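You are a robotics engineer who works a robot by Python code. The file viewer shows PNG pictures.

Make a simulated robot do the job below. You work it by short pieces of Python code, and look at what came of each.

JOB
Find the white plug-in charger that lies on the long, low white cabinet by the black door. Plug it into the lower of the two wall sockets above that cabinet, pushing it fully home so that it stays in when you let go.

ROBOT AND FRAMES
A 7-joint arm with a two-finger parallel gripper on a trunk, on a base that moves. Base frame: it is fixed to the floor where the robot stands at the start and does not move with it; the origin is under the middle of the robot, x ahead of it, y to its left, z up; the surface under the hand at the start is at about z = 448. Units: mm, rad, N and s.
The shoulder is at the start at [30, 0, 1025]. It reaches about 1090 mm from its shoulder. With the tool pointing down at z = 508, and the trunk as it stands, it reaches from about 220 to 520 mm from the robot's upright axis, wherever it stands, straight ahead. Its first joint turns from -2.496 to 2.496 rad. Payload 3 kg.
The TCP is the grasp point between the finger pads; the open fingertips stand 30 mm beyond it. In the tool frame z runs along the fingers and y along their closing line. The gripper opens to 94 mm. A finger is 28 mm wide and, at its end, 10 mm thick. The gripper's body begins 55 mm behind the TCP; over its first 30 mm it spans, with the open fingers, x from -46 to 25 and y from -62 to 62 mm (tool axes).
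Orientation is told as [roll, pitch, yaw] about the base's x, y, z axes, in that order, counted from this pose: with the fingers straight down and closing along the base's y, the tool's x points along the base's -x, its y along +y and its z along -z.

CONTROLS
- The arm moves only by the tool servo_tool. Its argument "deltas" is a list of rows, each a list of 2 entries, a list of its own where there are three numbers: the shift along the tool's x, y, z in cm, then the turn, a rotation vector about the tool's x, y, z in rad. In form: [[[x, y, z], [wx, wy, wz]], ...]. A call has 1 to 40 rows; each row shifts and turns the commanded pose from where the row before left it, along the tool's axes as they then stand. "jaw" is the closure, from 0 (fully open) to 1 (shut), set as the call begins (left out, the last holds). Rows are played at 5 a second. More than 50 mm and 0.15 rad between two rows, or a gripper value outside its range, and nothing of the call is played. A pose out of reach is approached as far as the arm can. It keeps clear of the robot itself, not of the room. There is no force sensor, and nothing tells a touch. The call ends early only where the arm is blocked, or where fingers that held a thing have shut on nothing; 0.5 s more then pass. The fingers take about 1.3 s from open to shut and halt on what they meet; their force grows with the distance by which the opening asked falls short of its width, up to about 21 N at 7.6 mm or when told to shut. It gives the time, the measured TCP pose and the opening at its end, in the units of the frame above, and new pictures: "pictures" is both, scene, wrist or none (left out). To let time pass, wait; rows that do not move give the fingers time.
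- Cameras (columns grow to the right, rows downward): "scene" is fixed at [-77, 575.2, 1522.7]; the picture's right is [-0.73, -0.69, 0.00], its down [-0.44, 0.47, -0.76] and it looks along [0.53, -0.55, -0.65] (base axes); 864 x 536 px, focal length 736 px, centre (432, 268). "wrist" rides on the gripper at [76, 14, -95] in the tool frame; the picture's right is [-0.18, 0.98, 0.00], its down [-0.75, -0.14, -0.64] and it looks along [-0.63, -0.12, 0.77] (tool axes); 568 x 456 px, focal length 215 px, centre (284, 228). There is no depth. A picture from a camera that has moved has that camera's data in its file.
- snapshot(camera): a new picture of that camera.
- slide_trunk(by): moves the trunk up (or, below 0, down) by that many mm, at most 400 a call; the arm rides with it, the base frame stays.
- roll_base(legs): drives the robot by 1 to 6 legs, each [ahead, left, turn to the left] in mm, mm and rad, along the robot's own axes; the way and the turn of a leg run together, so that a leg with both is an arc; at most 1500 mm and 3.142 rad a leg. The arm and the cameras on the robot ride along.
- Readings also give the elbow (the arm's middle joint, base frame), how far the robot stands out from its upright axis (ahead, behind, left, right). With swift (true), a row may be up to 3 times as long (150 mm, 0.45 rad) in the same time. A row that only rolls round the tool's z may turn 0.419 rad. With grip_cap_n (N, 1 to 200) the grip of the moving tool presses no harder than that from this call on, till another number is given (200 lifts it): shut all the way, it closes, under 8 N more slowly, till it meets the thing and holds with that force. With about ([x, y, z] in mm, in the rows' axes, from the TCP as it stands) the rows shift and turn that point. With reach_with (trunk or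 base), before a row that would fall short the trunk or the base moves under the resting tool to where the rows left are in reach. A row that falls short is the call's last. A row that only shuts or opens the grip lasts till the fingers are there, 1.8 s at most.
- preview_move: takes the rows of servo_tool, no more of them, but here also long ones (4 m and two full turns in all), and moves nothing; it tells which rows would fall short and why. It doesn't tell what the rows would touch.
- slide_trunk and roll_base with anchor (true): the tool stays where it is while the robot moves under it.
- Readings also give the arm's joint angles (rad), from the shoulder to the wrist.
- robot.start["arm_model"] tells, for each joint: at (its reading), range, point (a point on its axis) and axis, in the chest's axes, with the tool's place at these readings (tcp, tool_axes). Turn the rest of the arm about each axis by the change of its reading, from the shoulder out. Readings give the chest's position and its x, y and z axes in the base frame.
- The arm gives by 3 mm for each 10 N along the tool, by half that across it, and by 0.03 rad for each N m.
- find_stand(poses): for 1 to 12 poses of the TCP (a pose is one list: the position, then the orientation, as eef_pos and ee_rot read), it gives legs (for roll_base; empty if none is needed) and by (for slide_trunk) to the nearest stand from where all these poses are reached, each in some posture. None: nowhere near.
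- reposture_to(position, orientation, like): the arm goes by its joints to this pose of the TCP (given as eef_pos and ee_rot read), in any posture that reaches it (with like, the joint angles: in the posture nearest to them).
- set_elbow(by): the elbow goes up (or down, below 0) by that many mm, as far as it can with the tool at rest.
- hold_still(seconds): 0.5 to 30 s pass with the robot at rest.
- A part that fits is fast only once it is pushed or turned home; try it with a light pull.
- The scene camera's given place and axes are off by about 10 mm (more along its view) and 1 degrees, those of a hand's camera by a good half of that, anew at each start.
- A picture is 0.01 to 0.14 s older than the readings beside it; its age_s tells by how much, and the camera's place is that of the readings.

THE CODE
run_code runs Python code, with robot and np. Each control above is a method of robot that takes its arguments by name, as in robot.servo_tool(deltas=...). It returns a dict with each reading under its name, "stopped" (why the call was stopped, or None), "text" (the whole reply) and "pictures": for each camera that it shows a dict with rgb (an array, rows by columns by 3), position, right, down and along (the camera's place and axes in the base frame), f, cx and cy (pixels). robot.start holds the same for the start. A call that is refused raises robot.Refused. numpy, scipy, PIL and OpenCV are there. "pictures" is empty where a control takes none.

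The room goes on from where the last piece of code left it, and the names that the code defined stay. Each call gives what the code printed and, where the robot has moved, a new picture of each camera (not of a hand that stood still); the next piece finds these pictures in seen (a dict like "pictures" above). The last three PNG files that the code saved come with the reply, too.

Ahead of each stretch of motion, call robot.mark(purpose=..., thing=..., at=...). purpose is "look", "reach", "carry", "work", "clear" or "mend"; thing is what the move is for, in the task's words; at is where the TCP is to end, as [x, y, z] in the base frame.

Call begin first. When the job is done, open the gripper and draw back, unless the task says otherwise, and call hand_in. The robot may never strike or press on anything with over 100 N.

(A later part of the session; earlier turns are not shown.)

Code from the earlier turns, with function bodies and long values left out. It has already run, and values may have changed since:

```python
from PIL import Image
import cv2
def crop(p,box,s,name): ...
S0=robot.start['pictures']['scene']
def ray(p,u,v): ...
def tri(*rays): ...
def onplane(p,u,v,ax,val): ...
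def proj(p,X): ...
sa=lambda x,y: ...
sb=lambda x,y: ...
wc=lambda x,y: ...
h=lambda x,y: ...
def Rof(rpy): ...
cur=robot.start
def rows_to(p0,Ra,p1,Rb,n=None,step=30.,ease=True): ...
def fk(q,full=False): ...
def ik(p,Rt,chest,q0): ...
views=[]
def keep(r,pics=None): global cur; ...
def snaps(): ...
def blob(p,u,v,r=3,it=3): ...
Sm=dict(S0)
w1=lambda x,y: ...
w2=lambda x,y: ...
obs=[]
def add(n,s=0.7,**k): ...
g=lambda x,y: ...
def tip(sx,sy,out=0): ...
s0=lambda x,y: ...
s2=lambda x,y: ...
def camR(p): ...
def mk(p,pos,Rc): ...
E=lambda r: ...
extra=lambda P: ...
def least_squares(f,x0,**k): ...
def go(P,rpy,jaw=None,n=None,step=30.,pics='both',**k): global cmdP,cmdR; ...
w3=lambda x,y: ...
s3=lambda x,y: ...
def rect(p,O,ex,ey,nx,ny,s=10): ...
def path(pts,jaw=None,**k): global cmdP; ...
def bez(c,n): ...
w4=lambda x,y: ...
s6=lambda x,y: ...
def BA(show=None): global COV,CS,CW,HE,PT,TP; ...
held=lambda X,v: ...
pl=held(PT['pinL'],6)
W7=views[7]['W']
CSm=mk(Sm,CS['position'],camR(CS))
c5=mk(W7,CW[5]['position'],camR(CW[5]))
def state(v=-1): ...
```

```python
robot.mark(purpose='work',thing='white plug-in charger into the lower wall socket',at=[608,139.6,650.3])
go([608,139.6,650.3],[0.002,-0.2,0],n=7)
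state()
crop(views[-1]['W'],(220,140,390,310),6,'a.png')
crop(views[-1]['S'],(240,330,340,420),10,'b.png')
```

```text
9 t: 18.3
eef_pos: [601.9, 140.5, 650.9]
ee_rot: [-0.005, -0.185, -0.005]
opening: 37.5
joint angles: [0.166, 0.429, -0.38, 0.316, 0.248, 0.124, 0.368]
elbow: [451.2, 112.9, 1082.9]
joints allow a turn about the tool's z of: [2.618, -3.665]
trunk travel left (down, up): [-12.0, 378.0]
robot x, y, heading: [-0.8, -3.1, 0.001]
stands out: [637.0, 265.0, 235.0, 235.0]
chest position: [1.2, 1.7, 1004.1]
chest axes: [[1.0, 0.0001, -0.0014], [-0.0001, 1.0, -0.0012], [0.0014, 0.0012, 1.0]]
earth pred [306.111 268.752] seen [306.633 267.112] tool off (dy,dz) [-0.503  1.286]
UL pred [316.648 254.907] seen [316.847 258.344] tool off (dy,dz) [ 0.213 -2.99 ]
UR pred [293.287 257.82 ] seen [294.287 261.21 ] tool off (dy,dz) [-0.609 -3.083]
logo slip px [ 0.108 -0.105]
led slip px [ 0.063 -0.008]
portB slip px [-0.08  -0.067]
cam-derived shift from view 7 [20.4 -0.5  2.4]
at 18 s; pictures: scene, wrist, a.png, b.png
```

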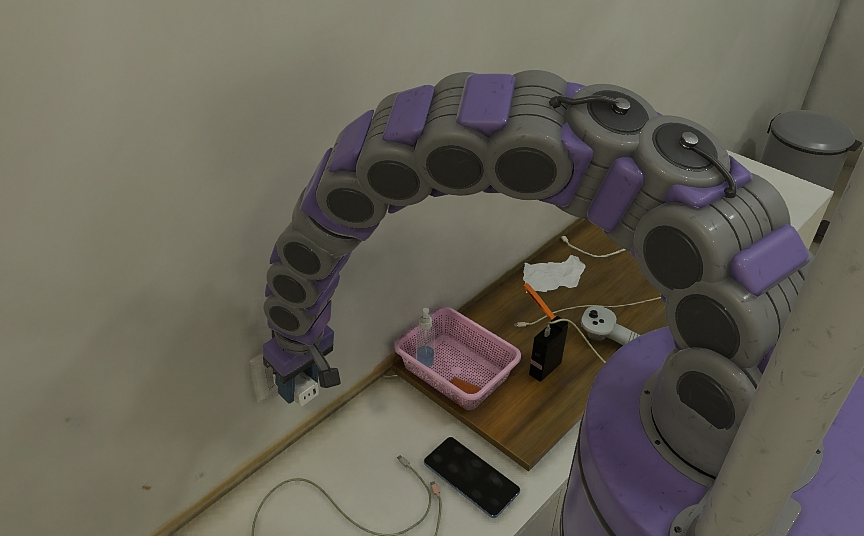

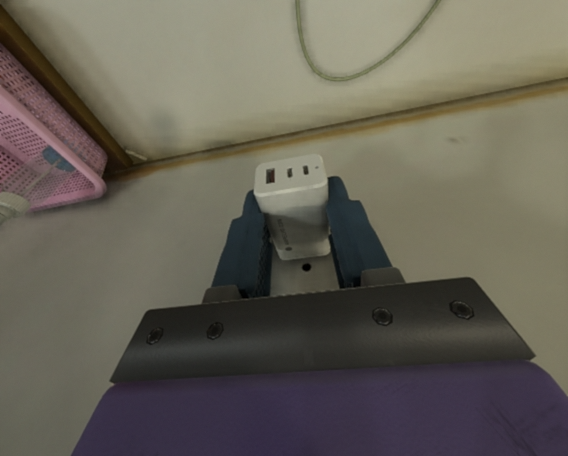

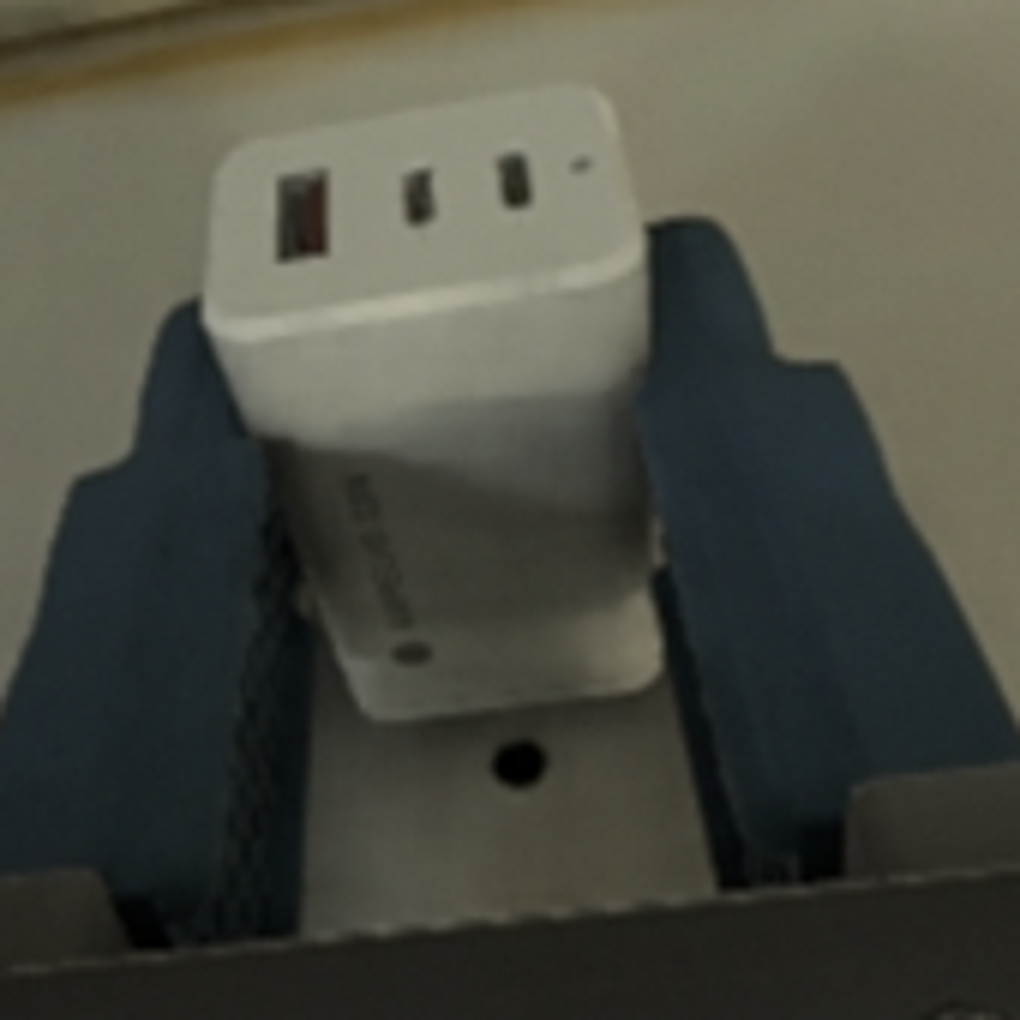

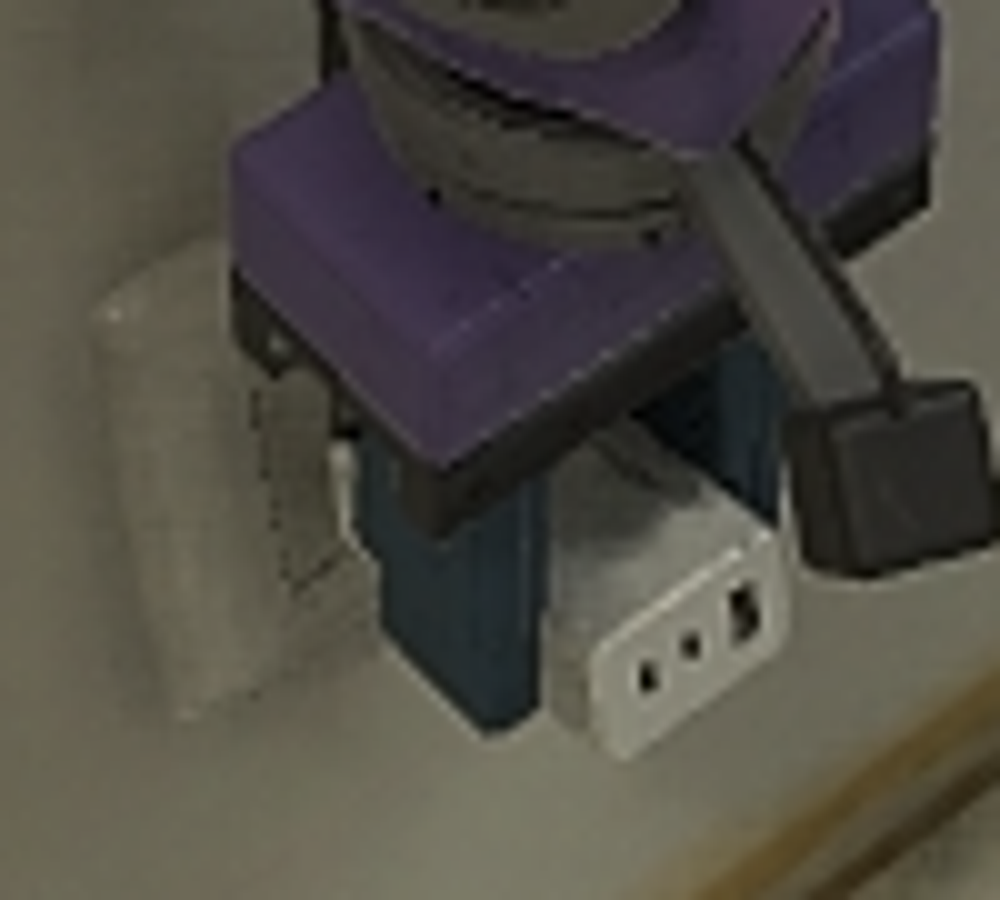

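```python
robot.mark(purpose='work',thing='white plug-in charger into the lower wall socket',at=[606,139.6,650])
go([614,139.6,649.9],[0.003,-0.212,0.002],n=4)
state()
crop(views[-1]['W'],(220,140,390,310),6,'a.png')
crop(views[-1]['S'],(240,330,340,420),10,'b.png')
```

```text
10 t: 19.3
eef_pos: [606.7, 139.7, 650.0]
ee_rot: [0.002, -0.199, -0.001]
opening: 37.5
joint angles: [0.169, 0.431, -0.379, 0.314, 0.237, 0.119, 0.372]
elbow: [452.9, 115.5, 1083.6]
joints allow a turn about the tool's z of: [2.618, -3.665]
trunk travel left (down, up): [-12.0, 378.0]
robot x, y, heading: [-0.7, -3.1, 0.001]
stands out: [640.0, 265.0, 235.0, 235.0]
chest position: [1.0, 1.9, 1004.1]
chest axes: [[1.0, 0.0001, -0.0012], [-0.0001, 1.0, -0.0014], [0.0012, 0.0014, 1.0]]
earth pred [306.12  265.783] seen [306.192 264.825] tool off (dy,dz) [-0.126  0.754]
UL pred [316.802 251.569] seen [314.913 257.629] tool off (dy,dz) [ 2.002 -4.882]
UR pred [292.849 254.677] seen [295.107 260.517] tool off (dy,dz) [-1.368 -5.208]
logo slip px [ 0.166 -0.114]
led slip px [ 0.018 -0.088]
portB slip px [-0.102 -0.142]
cam-derived shift from view 7 [24.3 -0.1 -1. ]
at 19 s; pictures: scene, wrist, a.png, b.png
```

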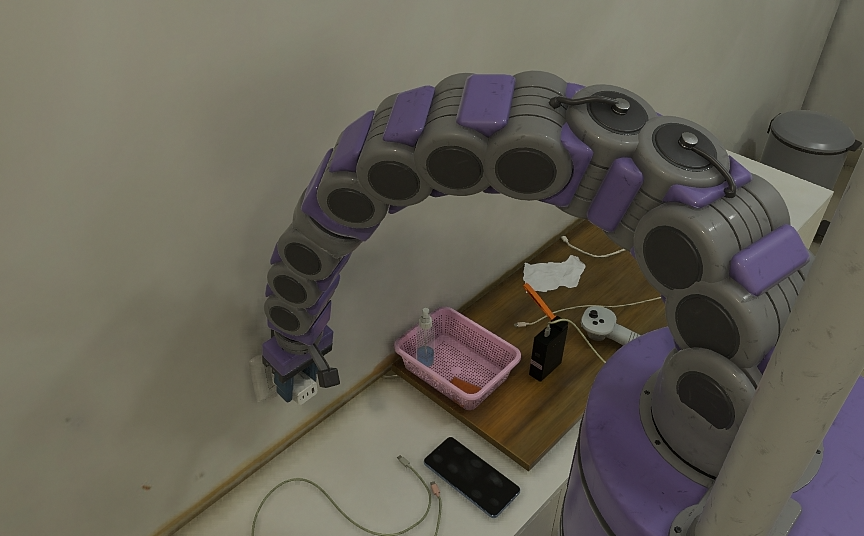

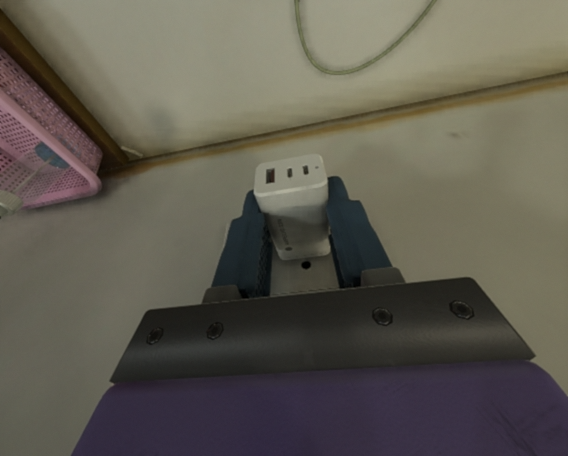

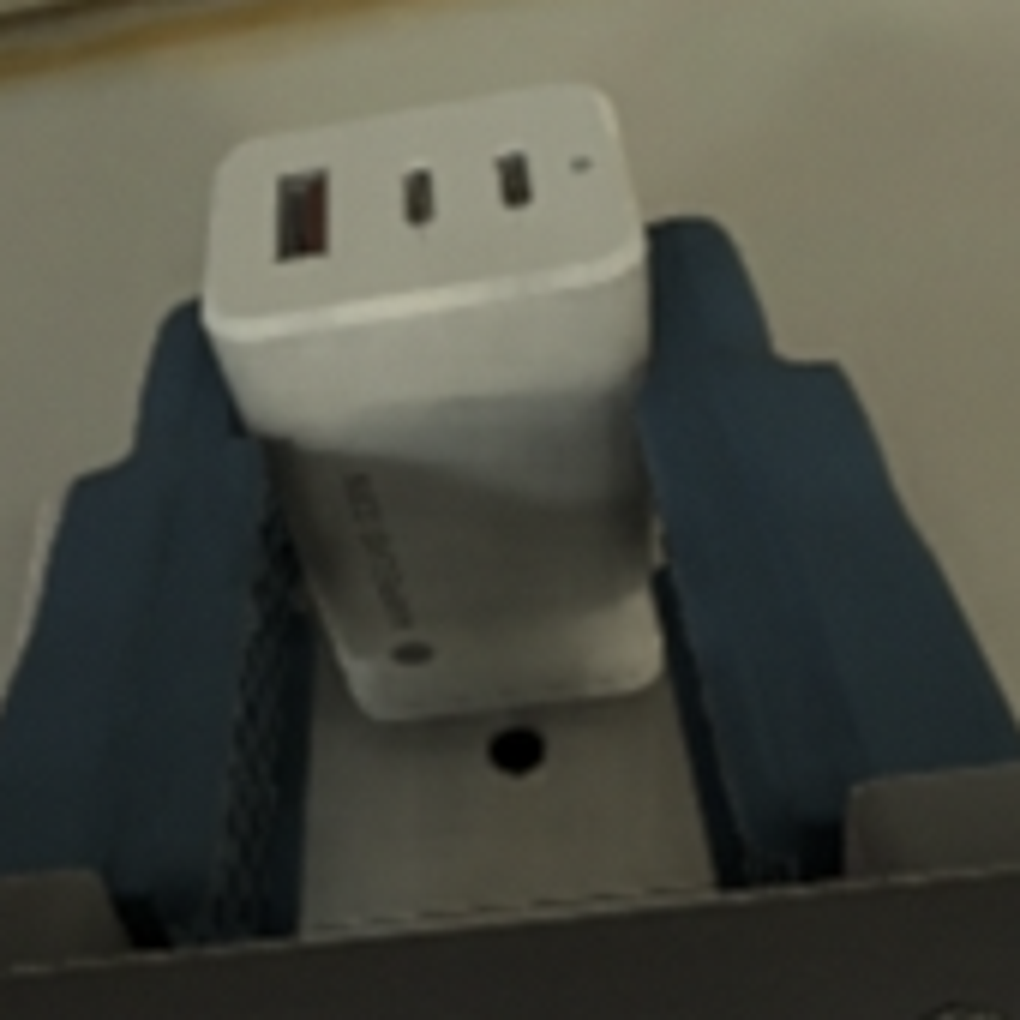

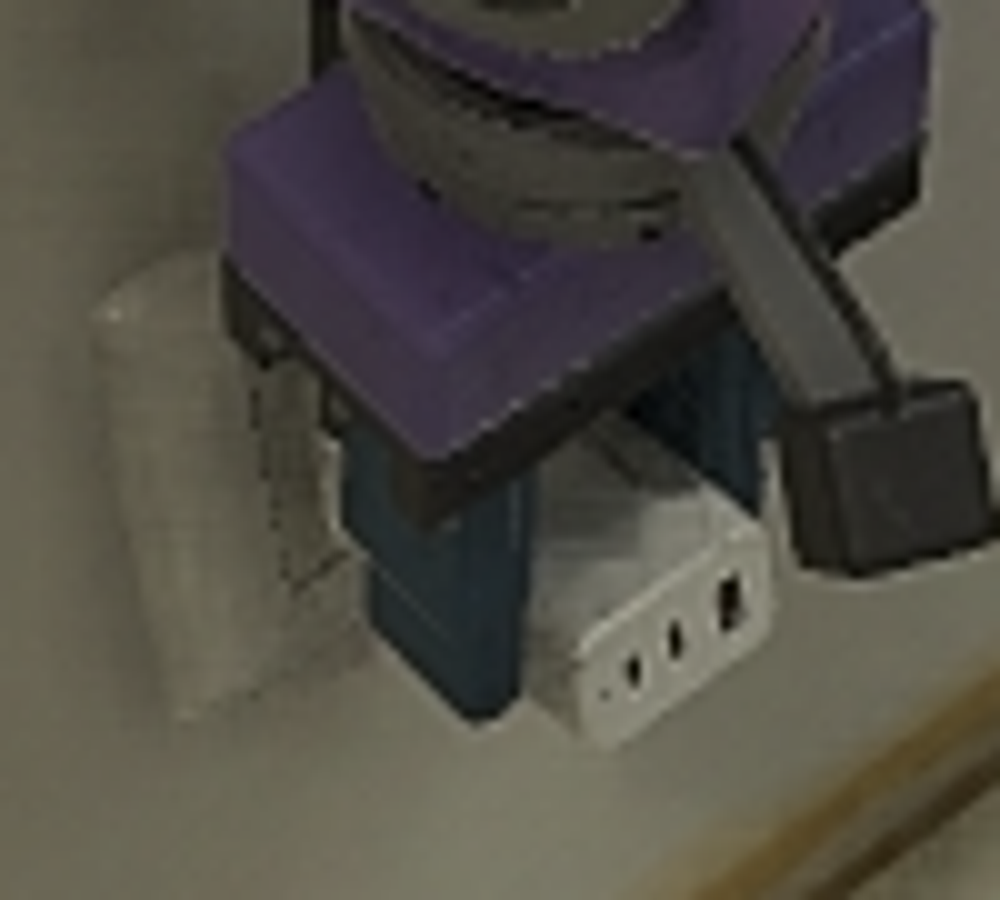

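```python
robot.mark(purpose='work',thing='white plug-in charger into the lower wall socket',at=[606.5,139.6,650])
go([617,139.6,649.9],[0.003,-0.216,0.002],n=2)
state()
for i in (9,10,11):
    print(i,blob(views[i]['W'],306.2,265,5.5),blob(views[i]['W'],456,135,8),[np.round(blob(views[i]['S'],*uv,2.5),2) for uv in ((303.5,397),(307.6,394))])
crop(views[-1]['W'],(220,140,390,310),6,'a.png')
```

```text
11 t: 20.0
eef_pos: [607.4, 140.0, 650.4]
ee_rot: [0.0, -0.195, 0.003]
opening: 37.5
joint angles: [0.169, 0.433, -0.375, 0.311, 0.22, 0.122, 0.379]
elbow: [453.1, 112.2, 1077.9]
joints allow a turn about the tool's z of: [2.618, -3.665]
trunk travel left (down, up): [-12.0, 378.0]
robot x, y, heading: [-0.7, -3.1, 0.001]
stands out: [641.0, 265.0, 235.0, 235.0]
chest position: [0.8, 1.2, 1003.5]
chest axes: [[1.0, 0.0, -0.0006], [0.0, 1.0, -0.0011], [0.0006, 0.0011, 1.0]]
earth pred [305.354 265.125] seen [305.692 264.379] tool off (dy,dz) [-0.296  0.562]
UL pred [316.123 250.972] seen [314.54  256.685] tool off (dy,dz) [ 1.728 -4.645]
UR pred [292.121 254.014] seen [293.19  260.345] tool off (dy,dz) [-0.488 -5.508]
logo slip px [-0.231 -0.94 ]
led slip px [-0.064 -2.526]
portB slip px [-0.111 -2.582]
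cam-derived shift from view 7 [25.1 -2.5  0.5]
9 (np.float64(306.63284777858706), np.float64(267.17006554989075)) (np.float64(453.4817377657298), np.float64(140.39285204736765)) [array([304.78, 397.8 ]), array([309.14, 394.66])]
10 (np.float64(306.18544475987704), np.float64(264.9150993612491)) (np.float64(454.847795952315), np.float64(135.36789575824787)) [array([303.44, 397.11]), array([307.52, 394.08])]
11 (np.float64(305.7108937235874), np.float64(264.54604789481925)) (np.float64(455.08028379387605), np.float64(135.7150858849888)) [array([303.5 , 397.44]), array([307.5 , 394.39])]
at 20 s; pictures: scene, wrist, a.png
```

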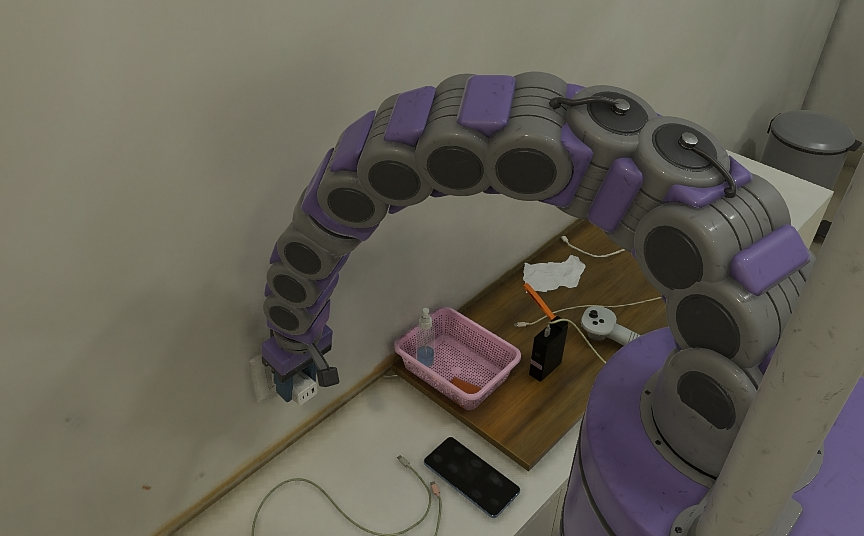

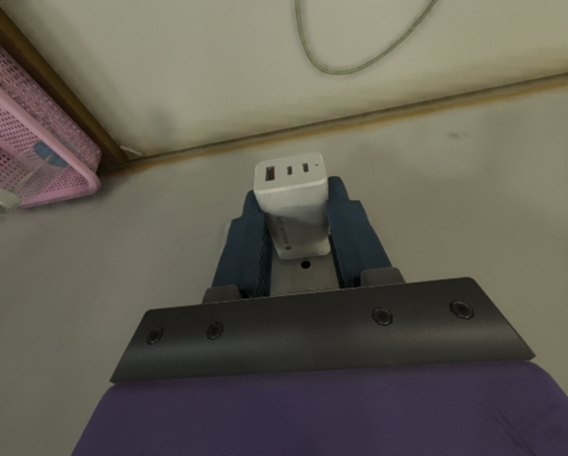

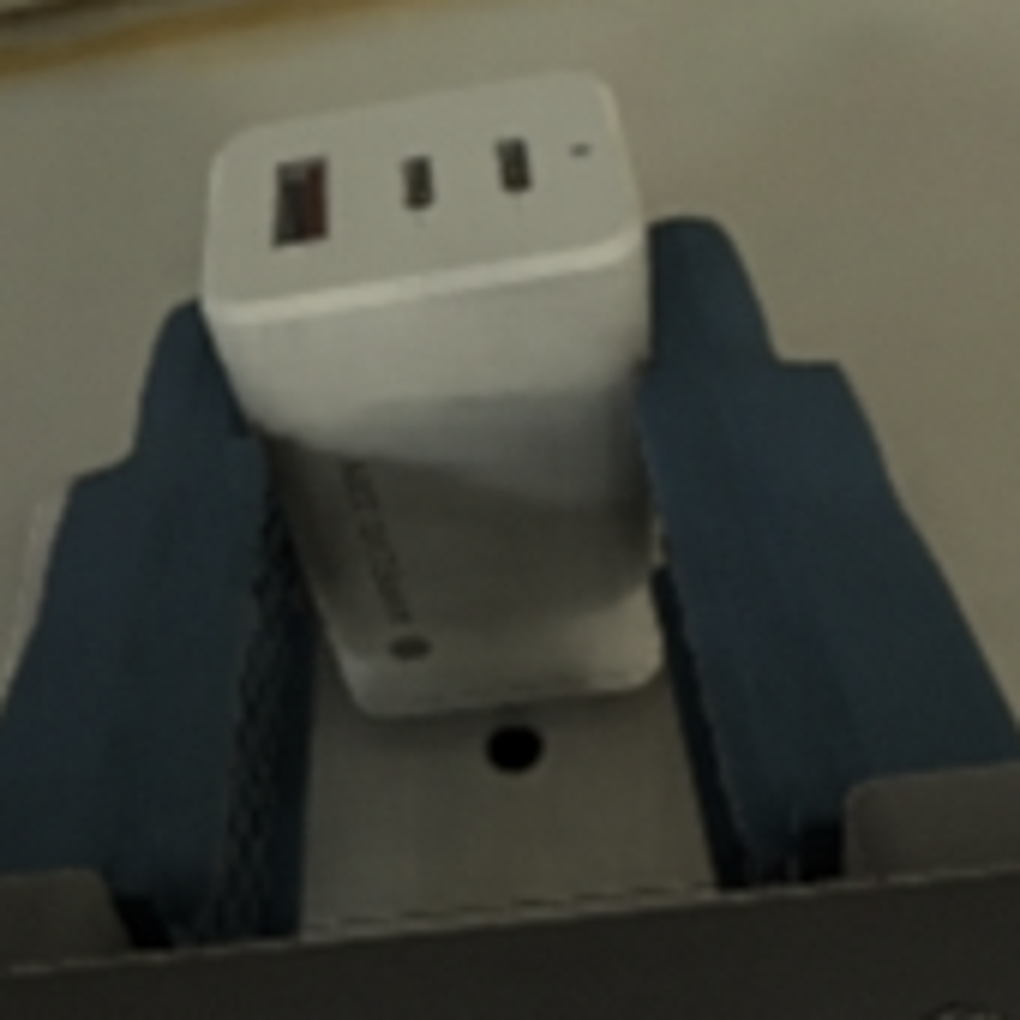

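```python
robot.mark(purpose='work',thing='white plug-in charger, light pull to check',at=[605,139.8,650.2])
go([604.8,139.8,650.2],[0.002,-0.196,0.002],n=4)
for i in (10,11,12):
    print(i,np.round([blob(views[i]['W'],306,265,5.5),blob(views[i]['W'],288.5,248,4.5),blob(views[i]['W'],316.8,166,3)],2).ravel(),[np.round(blob(views[i]['S'],*uv,2.5),2) for uv in ((303.5,397),(307.6,394))])
crop(views[-1]['W'],(220,140,390,310),6,'a.png')
```

```text
12 t: 21.0
eef_pos: [607.4, 140.0, 650.4]
ee_rot: [-0.002, -0.196, 0.001]
opening: 37.5
joint angles: [0.166, 0.429, -0.379, 0.316, 0.244, 0.119, 0.363]
elbow: [454.2, 113.4, 1082.3]
joints allow a turn about the tool's z of: [2.618, -3.665]
trunk travel left (down, up): [-12.0, 378.0]
robot x, y, heading: [-0.3, -3.1, 0.001]
stands out: [641.0, 265.0, 235.0, 235.0]
chest position: [3.4, 0.8, 1002.6]
chest axes: [[1.0, -0.0002, -0.0033], [0.0002, 1.0, -0.0012], [0.0033, 0.0012, 1.0]]
10 [306.19 264.92 288.81 248.72 316.82 167.48] [array([303.44, 397.11]), array([307.52, 394.08])]
11 [305.71 264.55 288.45 247.92 316.74 165.04] [array([303.5 , 397.44]), array([307.5 , 394.39])]
12 [305.66 264.52 288.34 247.94 316.69 165.04] [array([303.5 , 397.55]), array([307.5, 394.4])]
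at 21 s; pictures: scene, wrist, a.png
```

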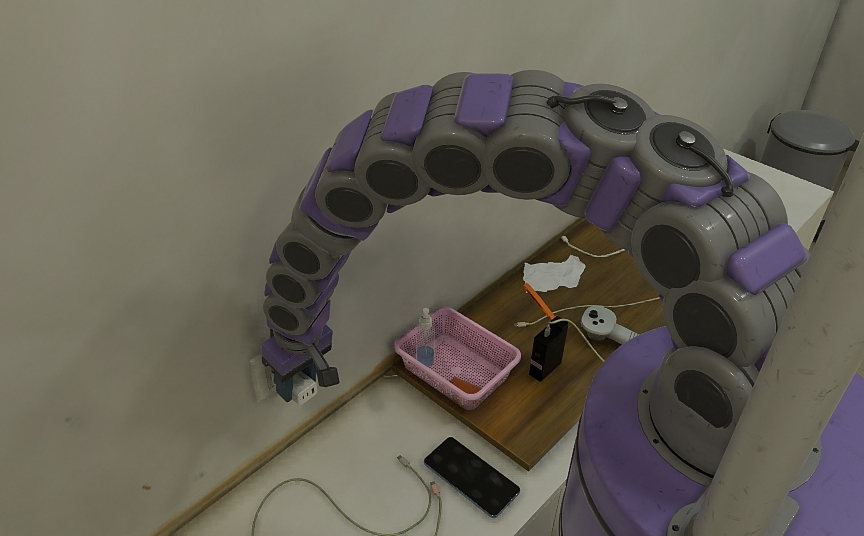

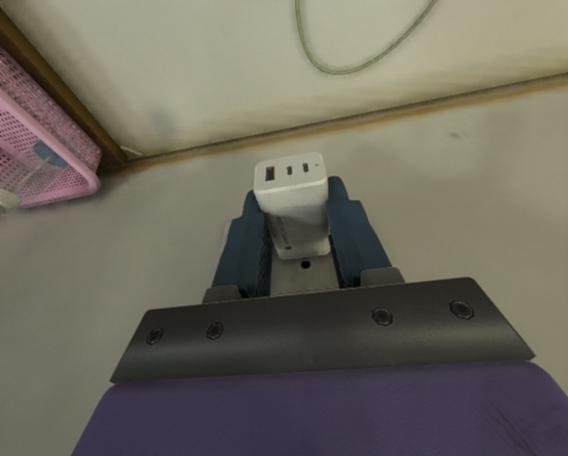

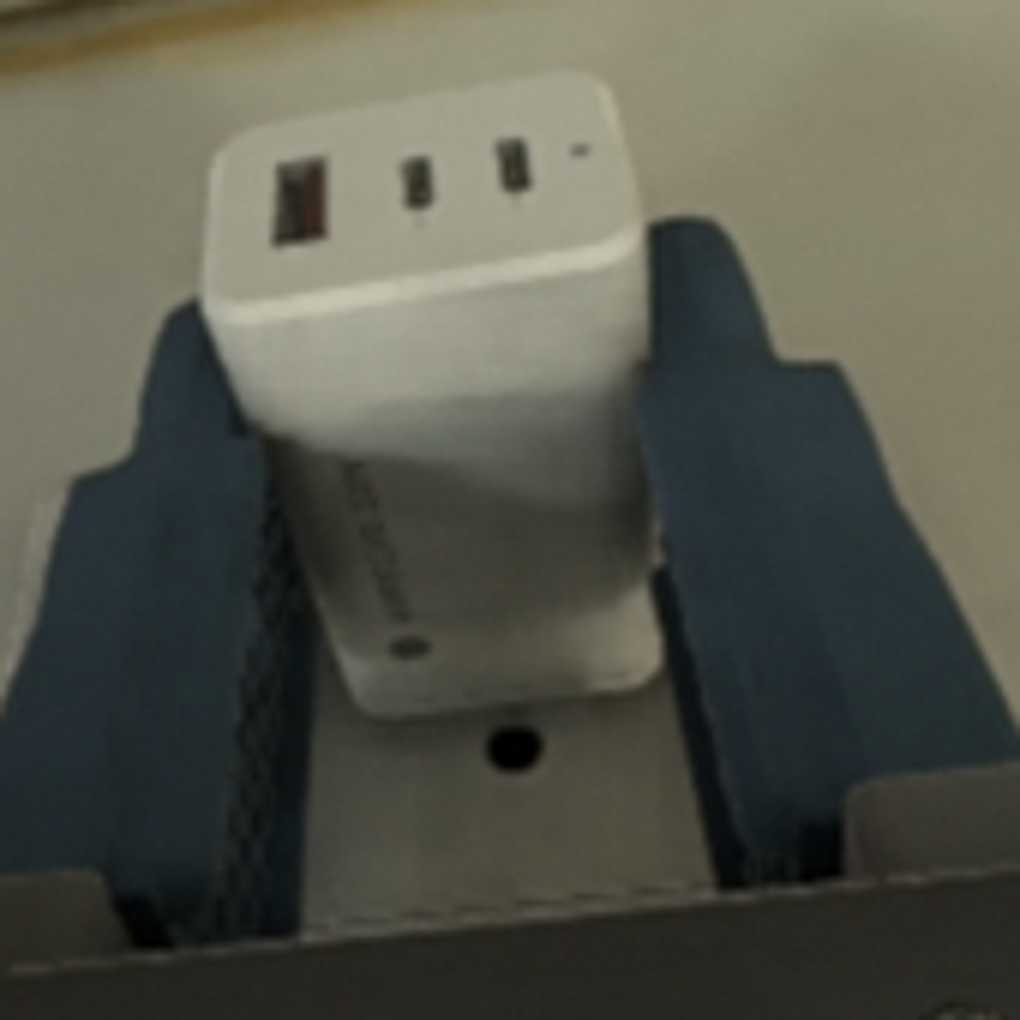

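```python
robot.mark(purpose='clear',thing='white plug-in charger',at=[490,140,690])
keep(robot.servo_tool(deltas=[[[0,0,0],[0,0,0]]],jaw=0,pictures='both'))
if cur['opening']>70: go([490,140,690],[0,-0.196,0],step=22)
crop(views[13]['W'],(200,140,410,310),5,'a.png')
crop(views[-1]['W'],(240,200,360,310),9,'b.png')
crop(views[-1]['S'],(240,320,340,420),10,'c.png')
print([np.round(blob(views[-1]['S'],*uv,2.5),2) for uv in ((303.5,397),(307.6,394))])
```

```text
13 t: 22.1
eef_pos: [605.7, 139.6, 651.1]
ee_rot: [-0.003, -0.196, 0.001]
opening: 93.6
joint angles: [0.164, 0.428, -0.379, 0.319, 0.253, 0.117, 0.358]
elbow: [452.3, 114.5, 1084.4]
joints allow a turn about the tool's z of: [2.618, -3.665]
trunk travel left (down, up): [-12.0, 378.0]
robot x, y, heading: [-0.6, -3.1, 0.001]
stands out: [638.0, 265.0, 235.0, 235.0]
chest position: [2.3, 1.3, 1003.6]
chest axes: [[1.0, 0.0, -0.0029], [0.0, 1.0, -0.0014], [0.0029, 0.0014, 1.0]]
14 t: 24.4
eef_pos: [490.0, 139.0, 690.6]
ee_rot: [-0.002, -0.197, 0.001]
opening: 93.6
joint angles: [-0.38, 0.339, 0.096, 0.503, 1.002, -0.056, -0.801]
elbow: [420.9, 117.0, 1144.8]
joints allow a turn about the tool's z of: [4.712, -5.411]
trunk travel left (down, up): [-12.0, 378.0]
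robot x, y, heading: [-0.6, -3.1, 0.001]
stands out: [524.0, 265.0, 235.0, 235.0]
chest position: [2.8, -0.0, 1003.9]
chest axes: [[1.0, 0.0001, -0.0025], [-0.0001, 1.0, -0.0016], [0.0025, 0.0016, 1.0]]
[array([304.83, 398.  ]), array([307.88, 396.59])]
at 24 s; pictures: scene, wrist, a.png, b.png, c.png
```

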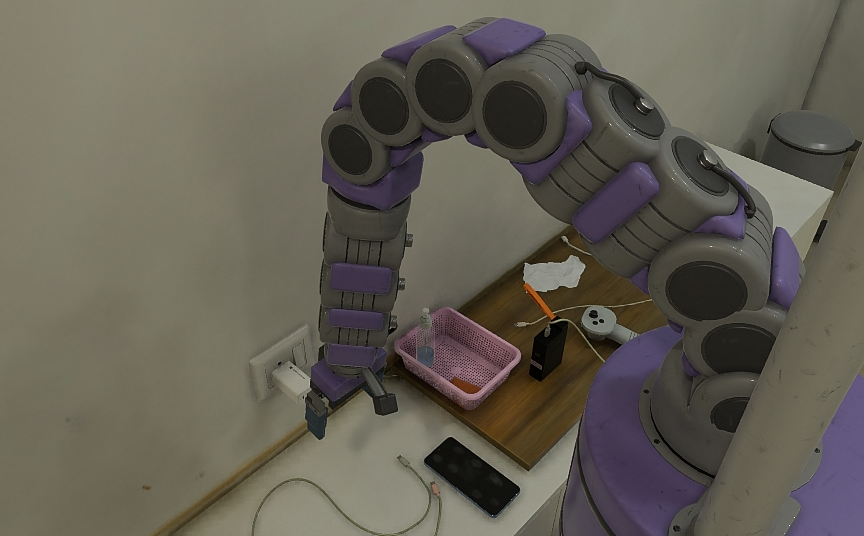

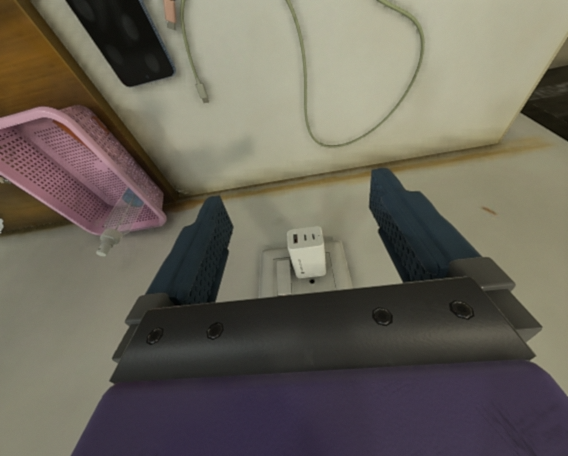

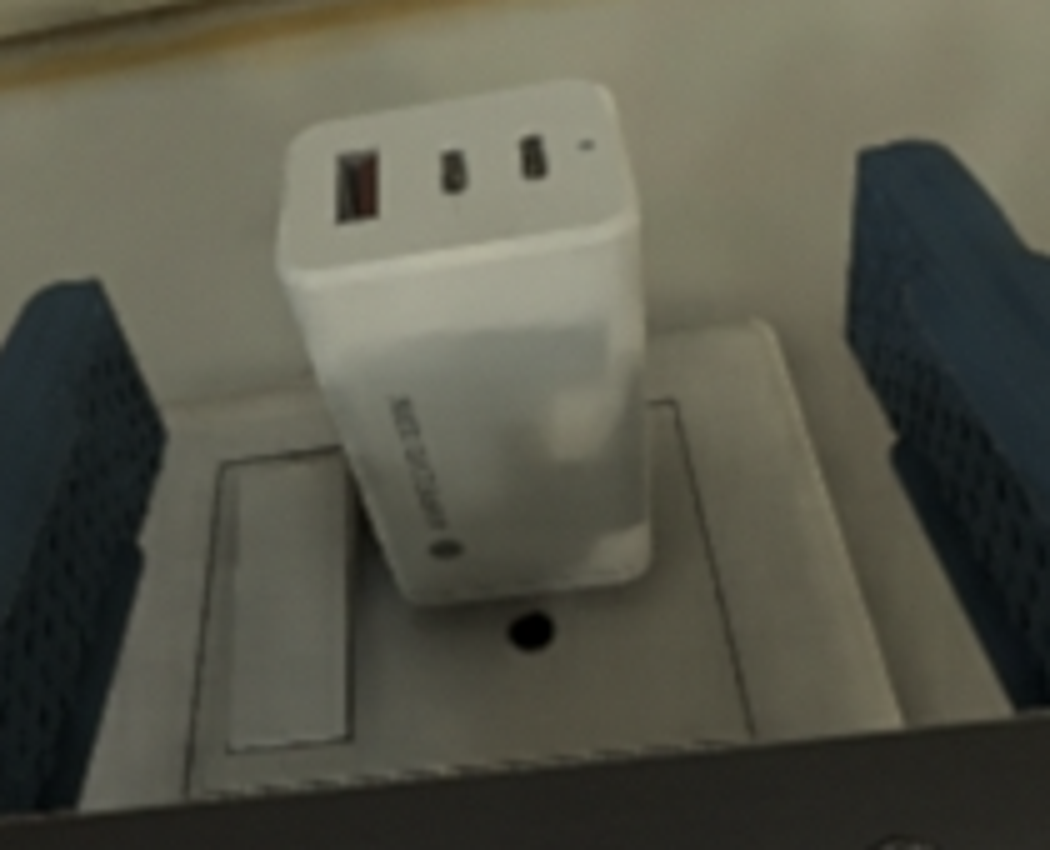

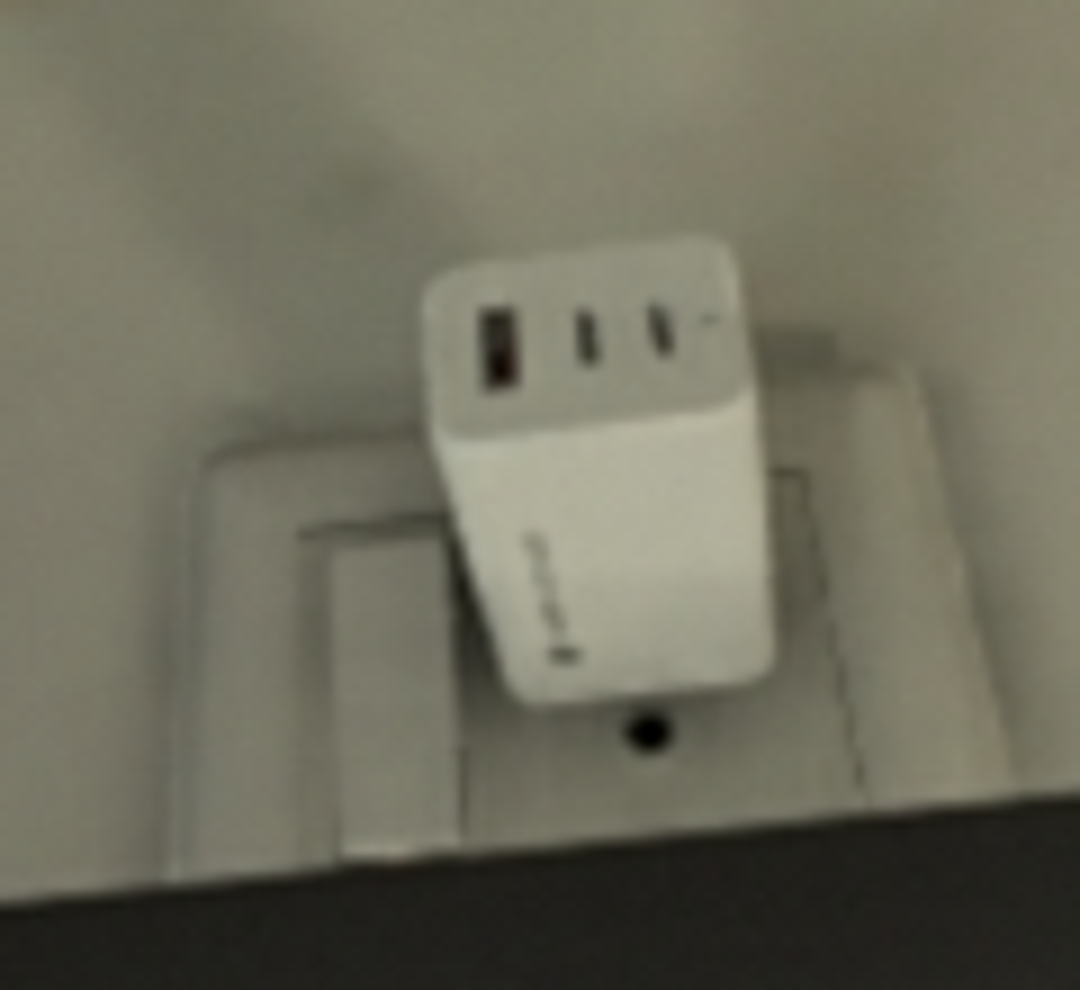

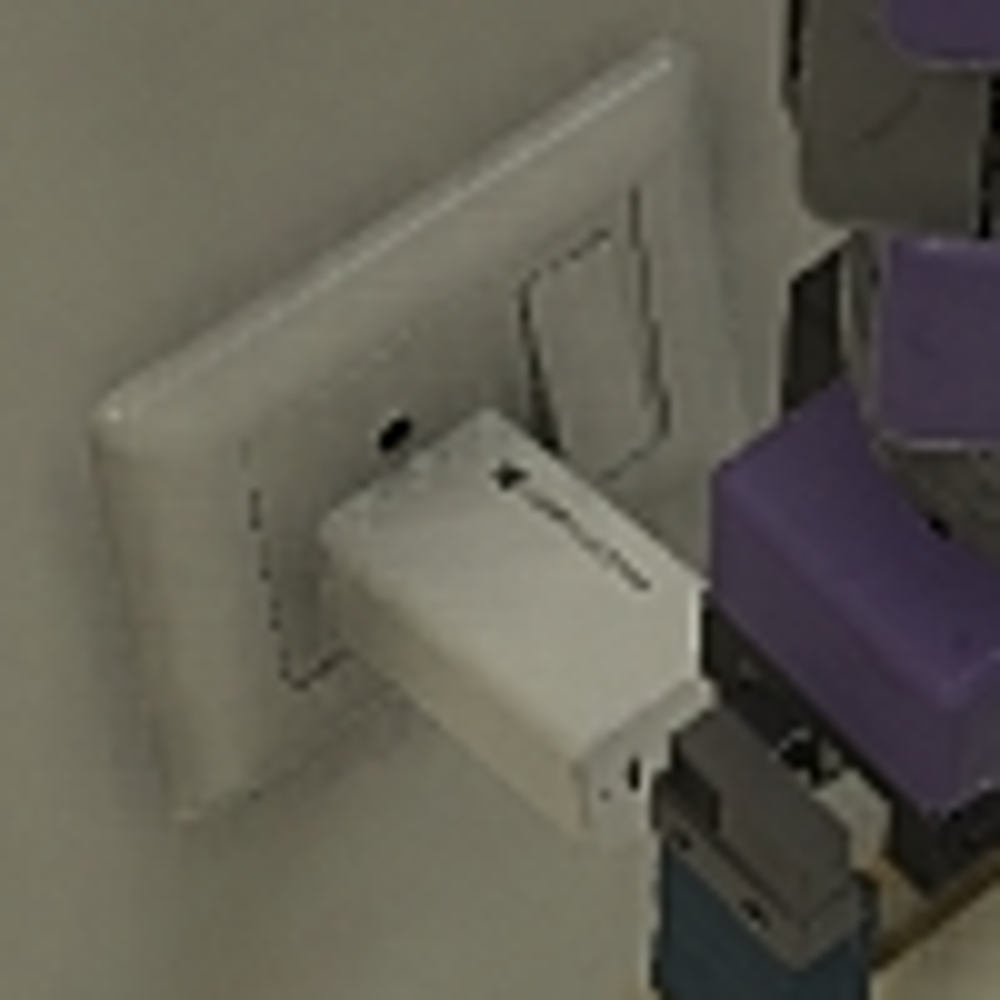

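```python
Sf=views[-1]['S'];u=blob(Sf,290.8,367.5,2)
print('logo',onplane(CS,*u,1,139.65-9.6),onplane(CS,*u,2,627.3+13.7),'flush would be x',651.9-(535.2-519.5))
print('port',blob(Sf,303.5,397.4,1.6,it=1))
Image.fromarray(np.hstack([cv2.resize(p['rgb'][290:530,240:560],None,fx=2.5,fy=2.5,interpolation=cv2.INTER_CUBIC) for p in (S0,Sf)])).save('a.png')
```

```text
logo [636.074 130.05  641.405] [636.399 129.85  641.   ] flush would be x 636.1999999999999
port (np.float64(303.4829106945976), np.float64(397.55237045203967))
at 24 s; pictures: a.png
```

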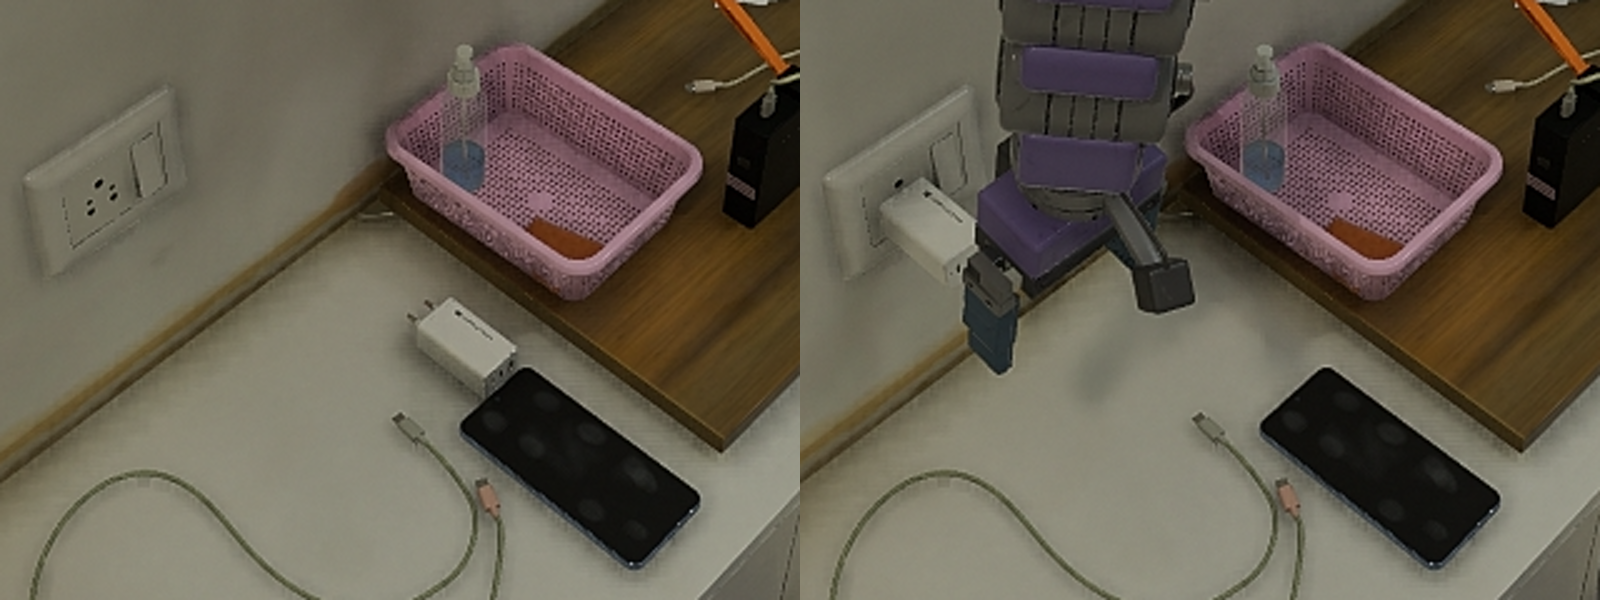

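Request:
hand_in()

```text
Handed in.
```

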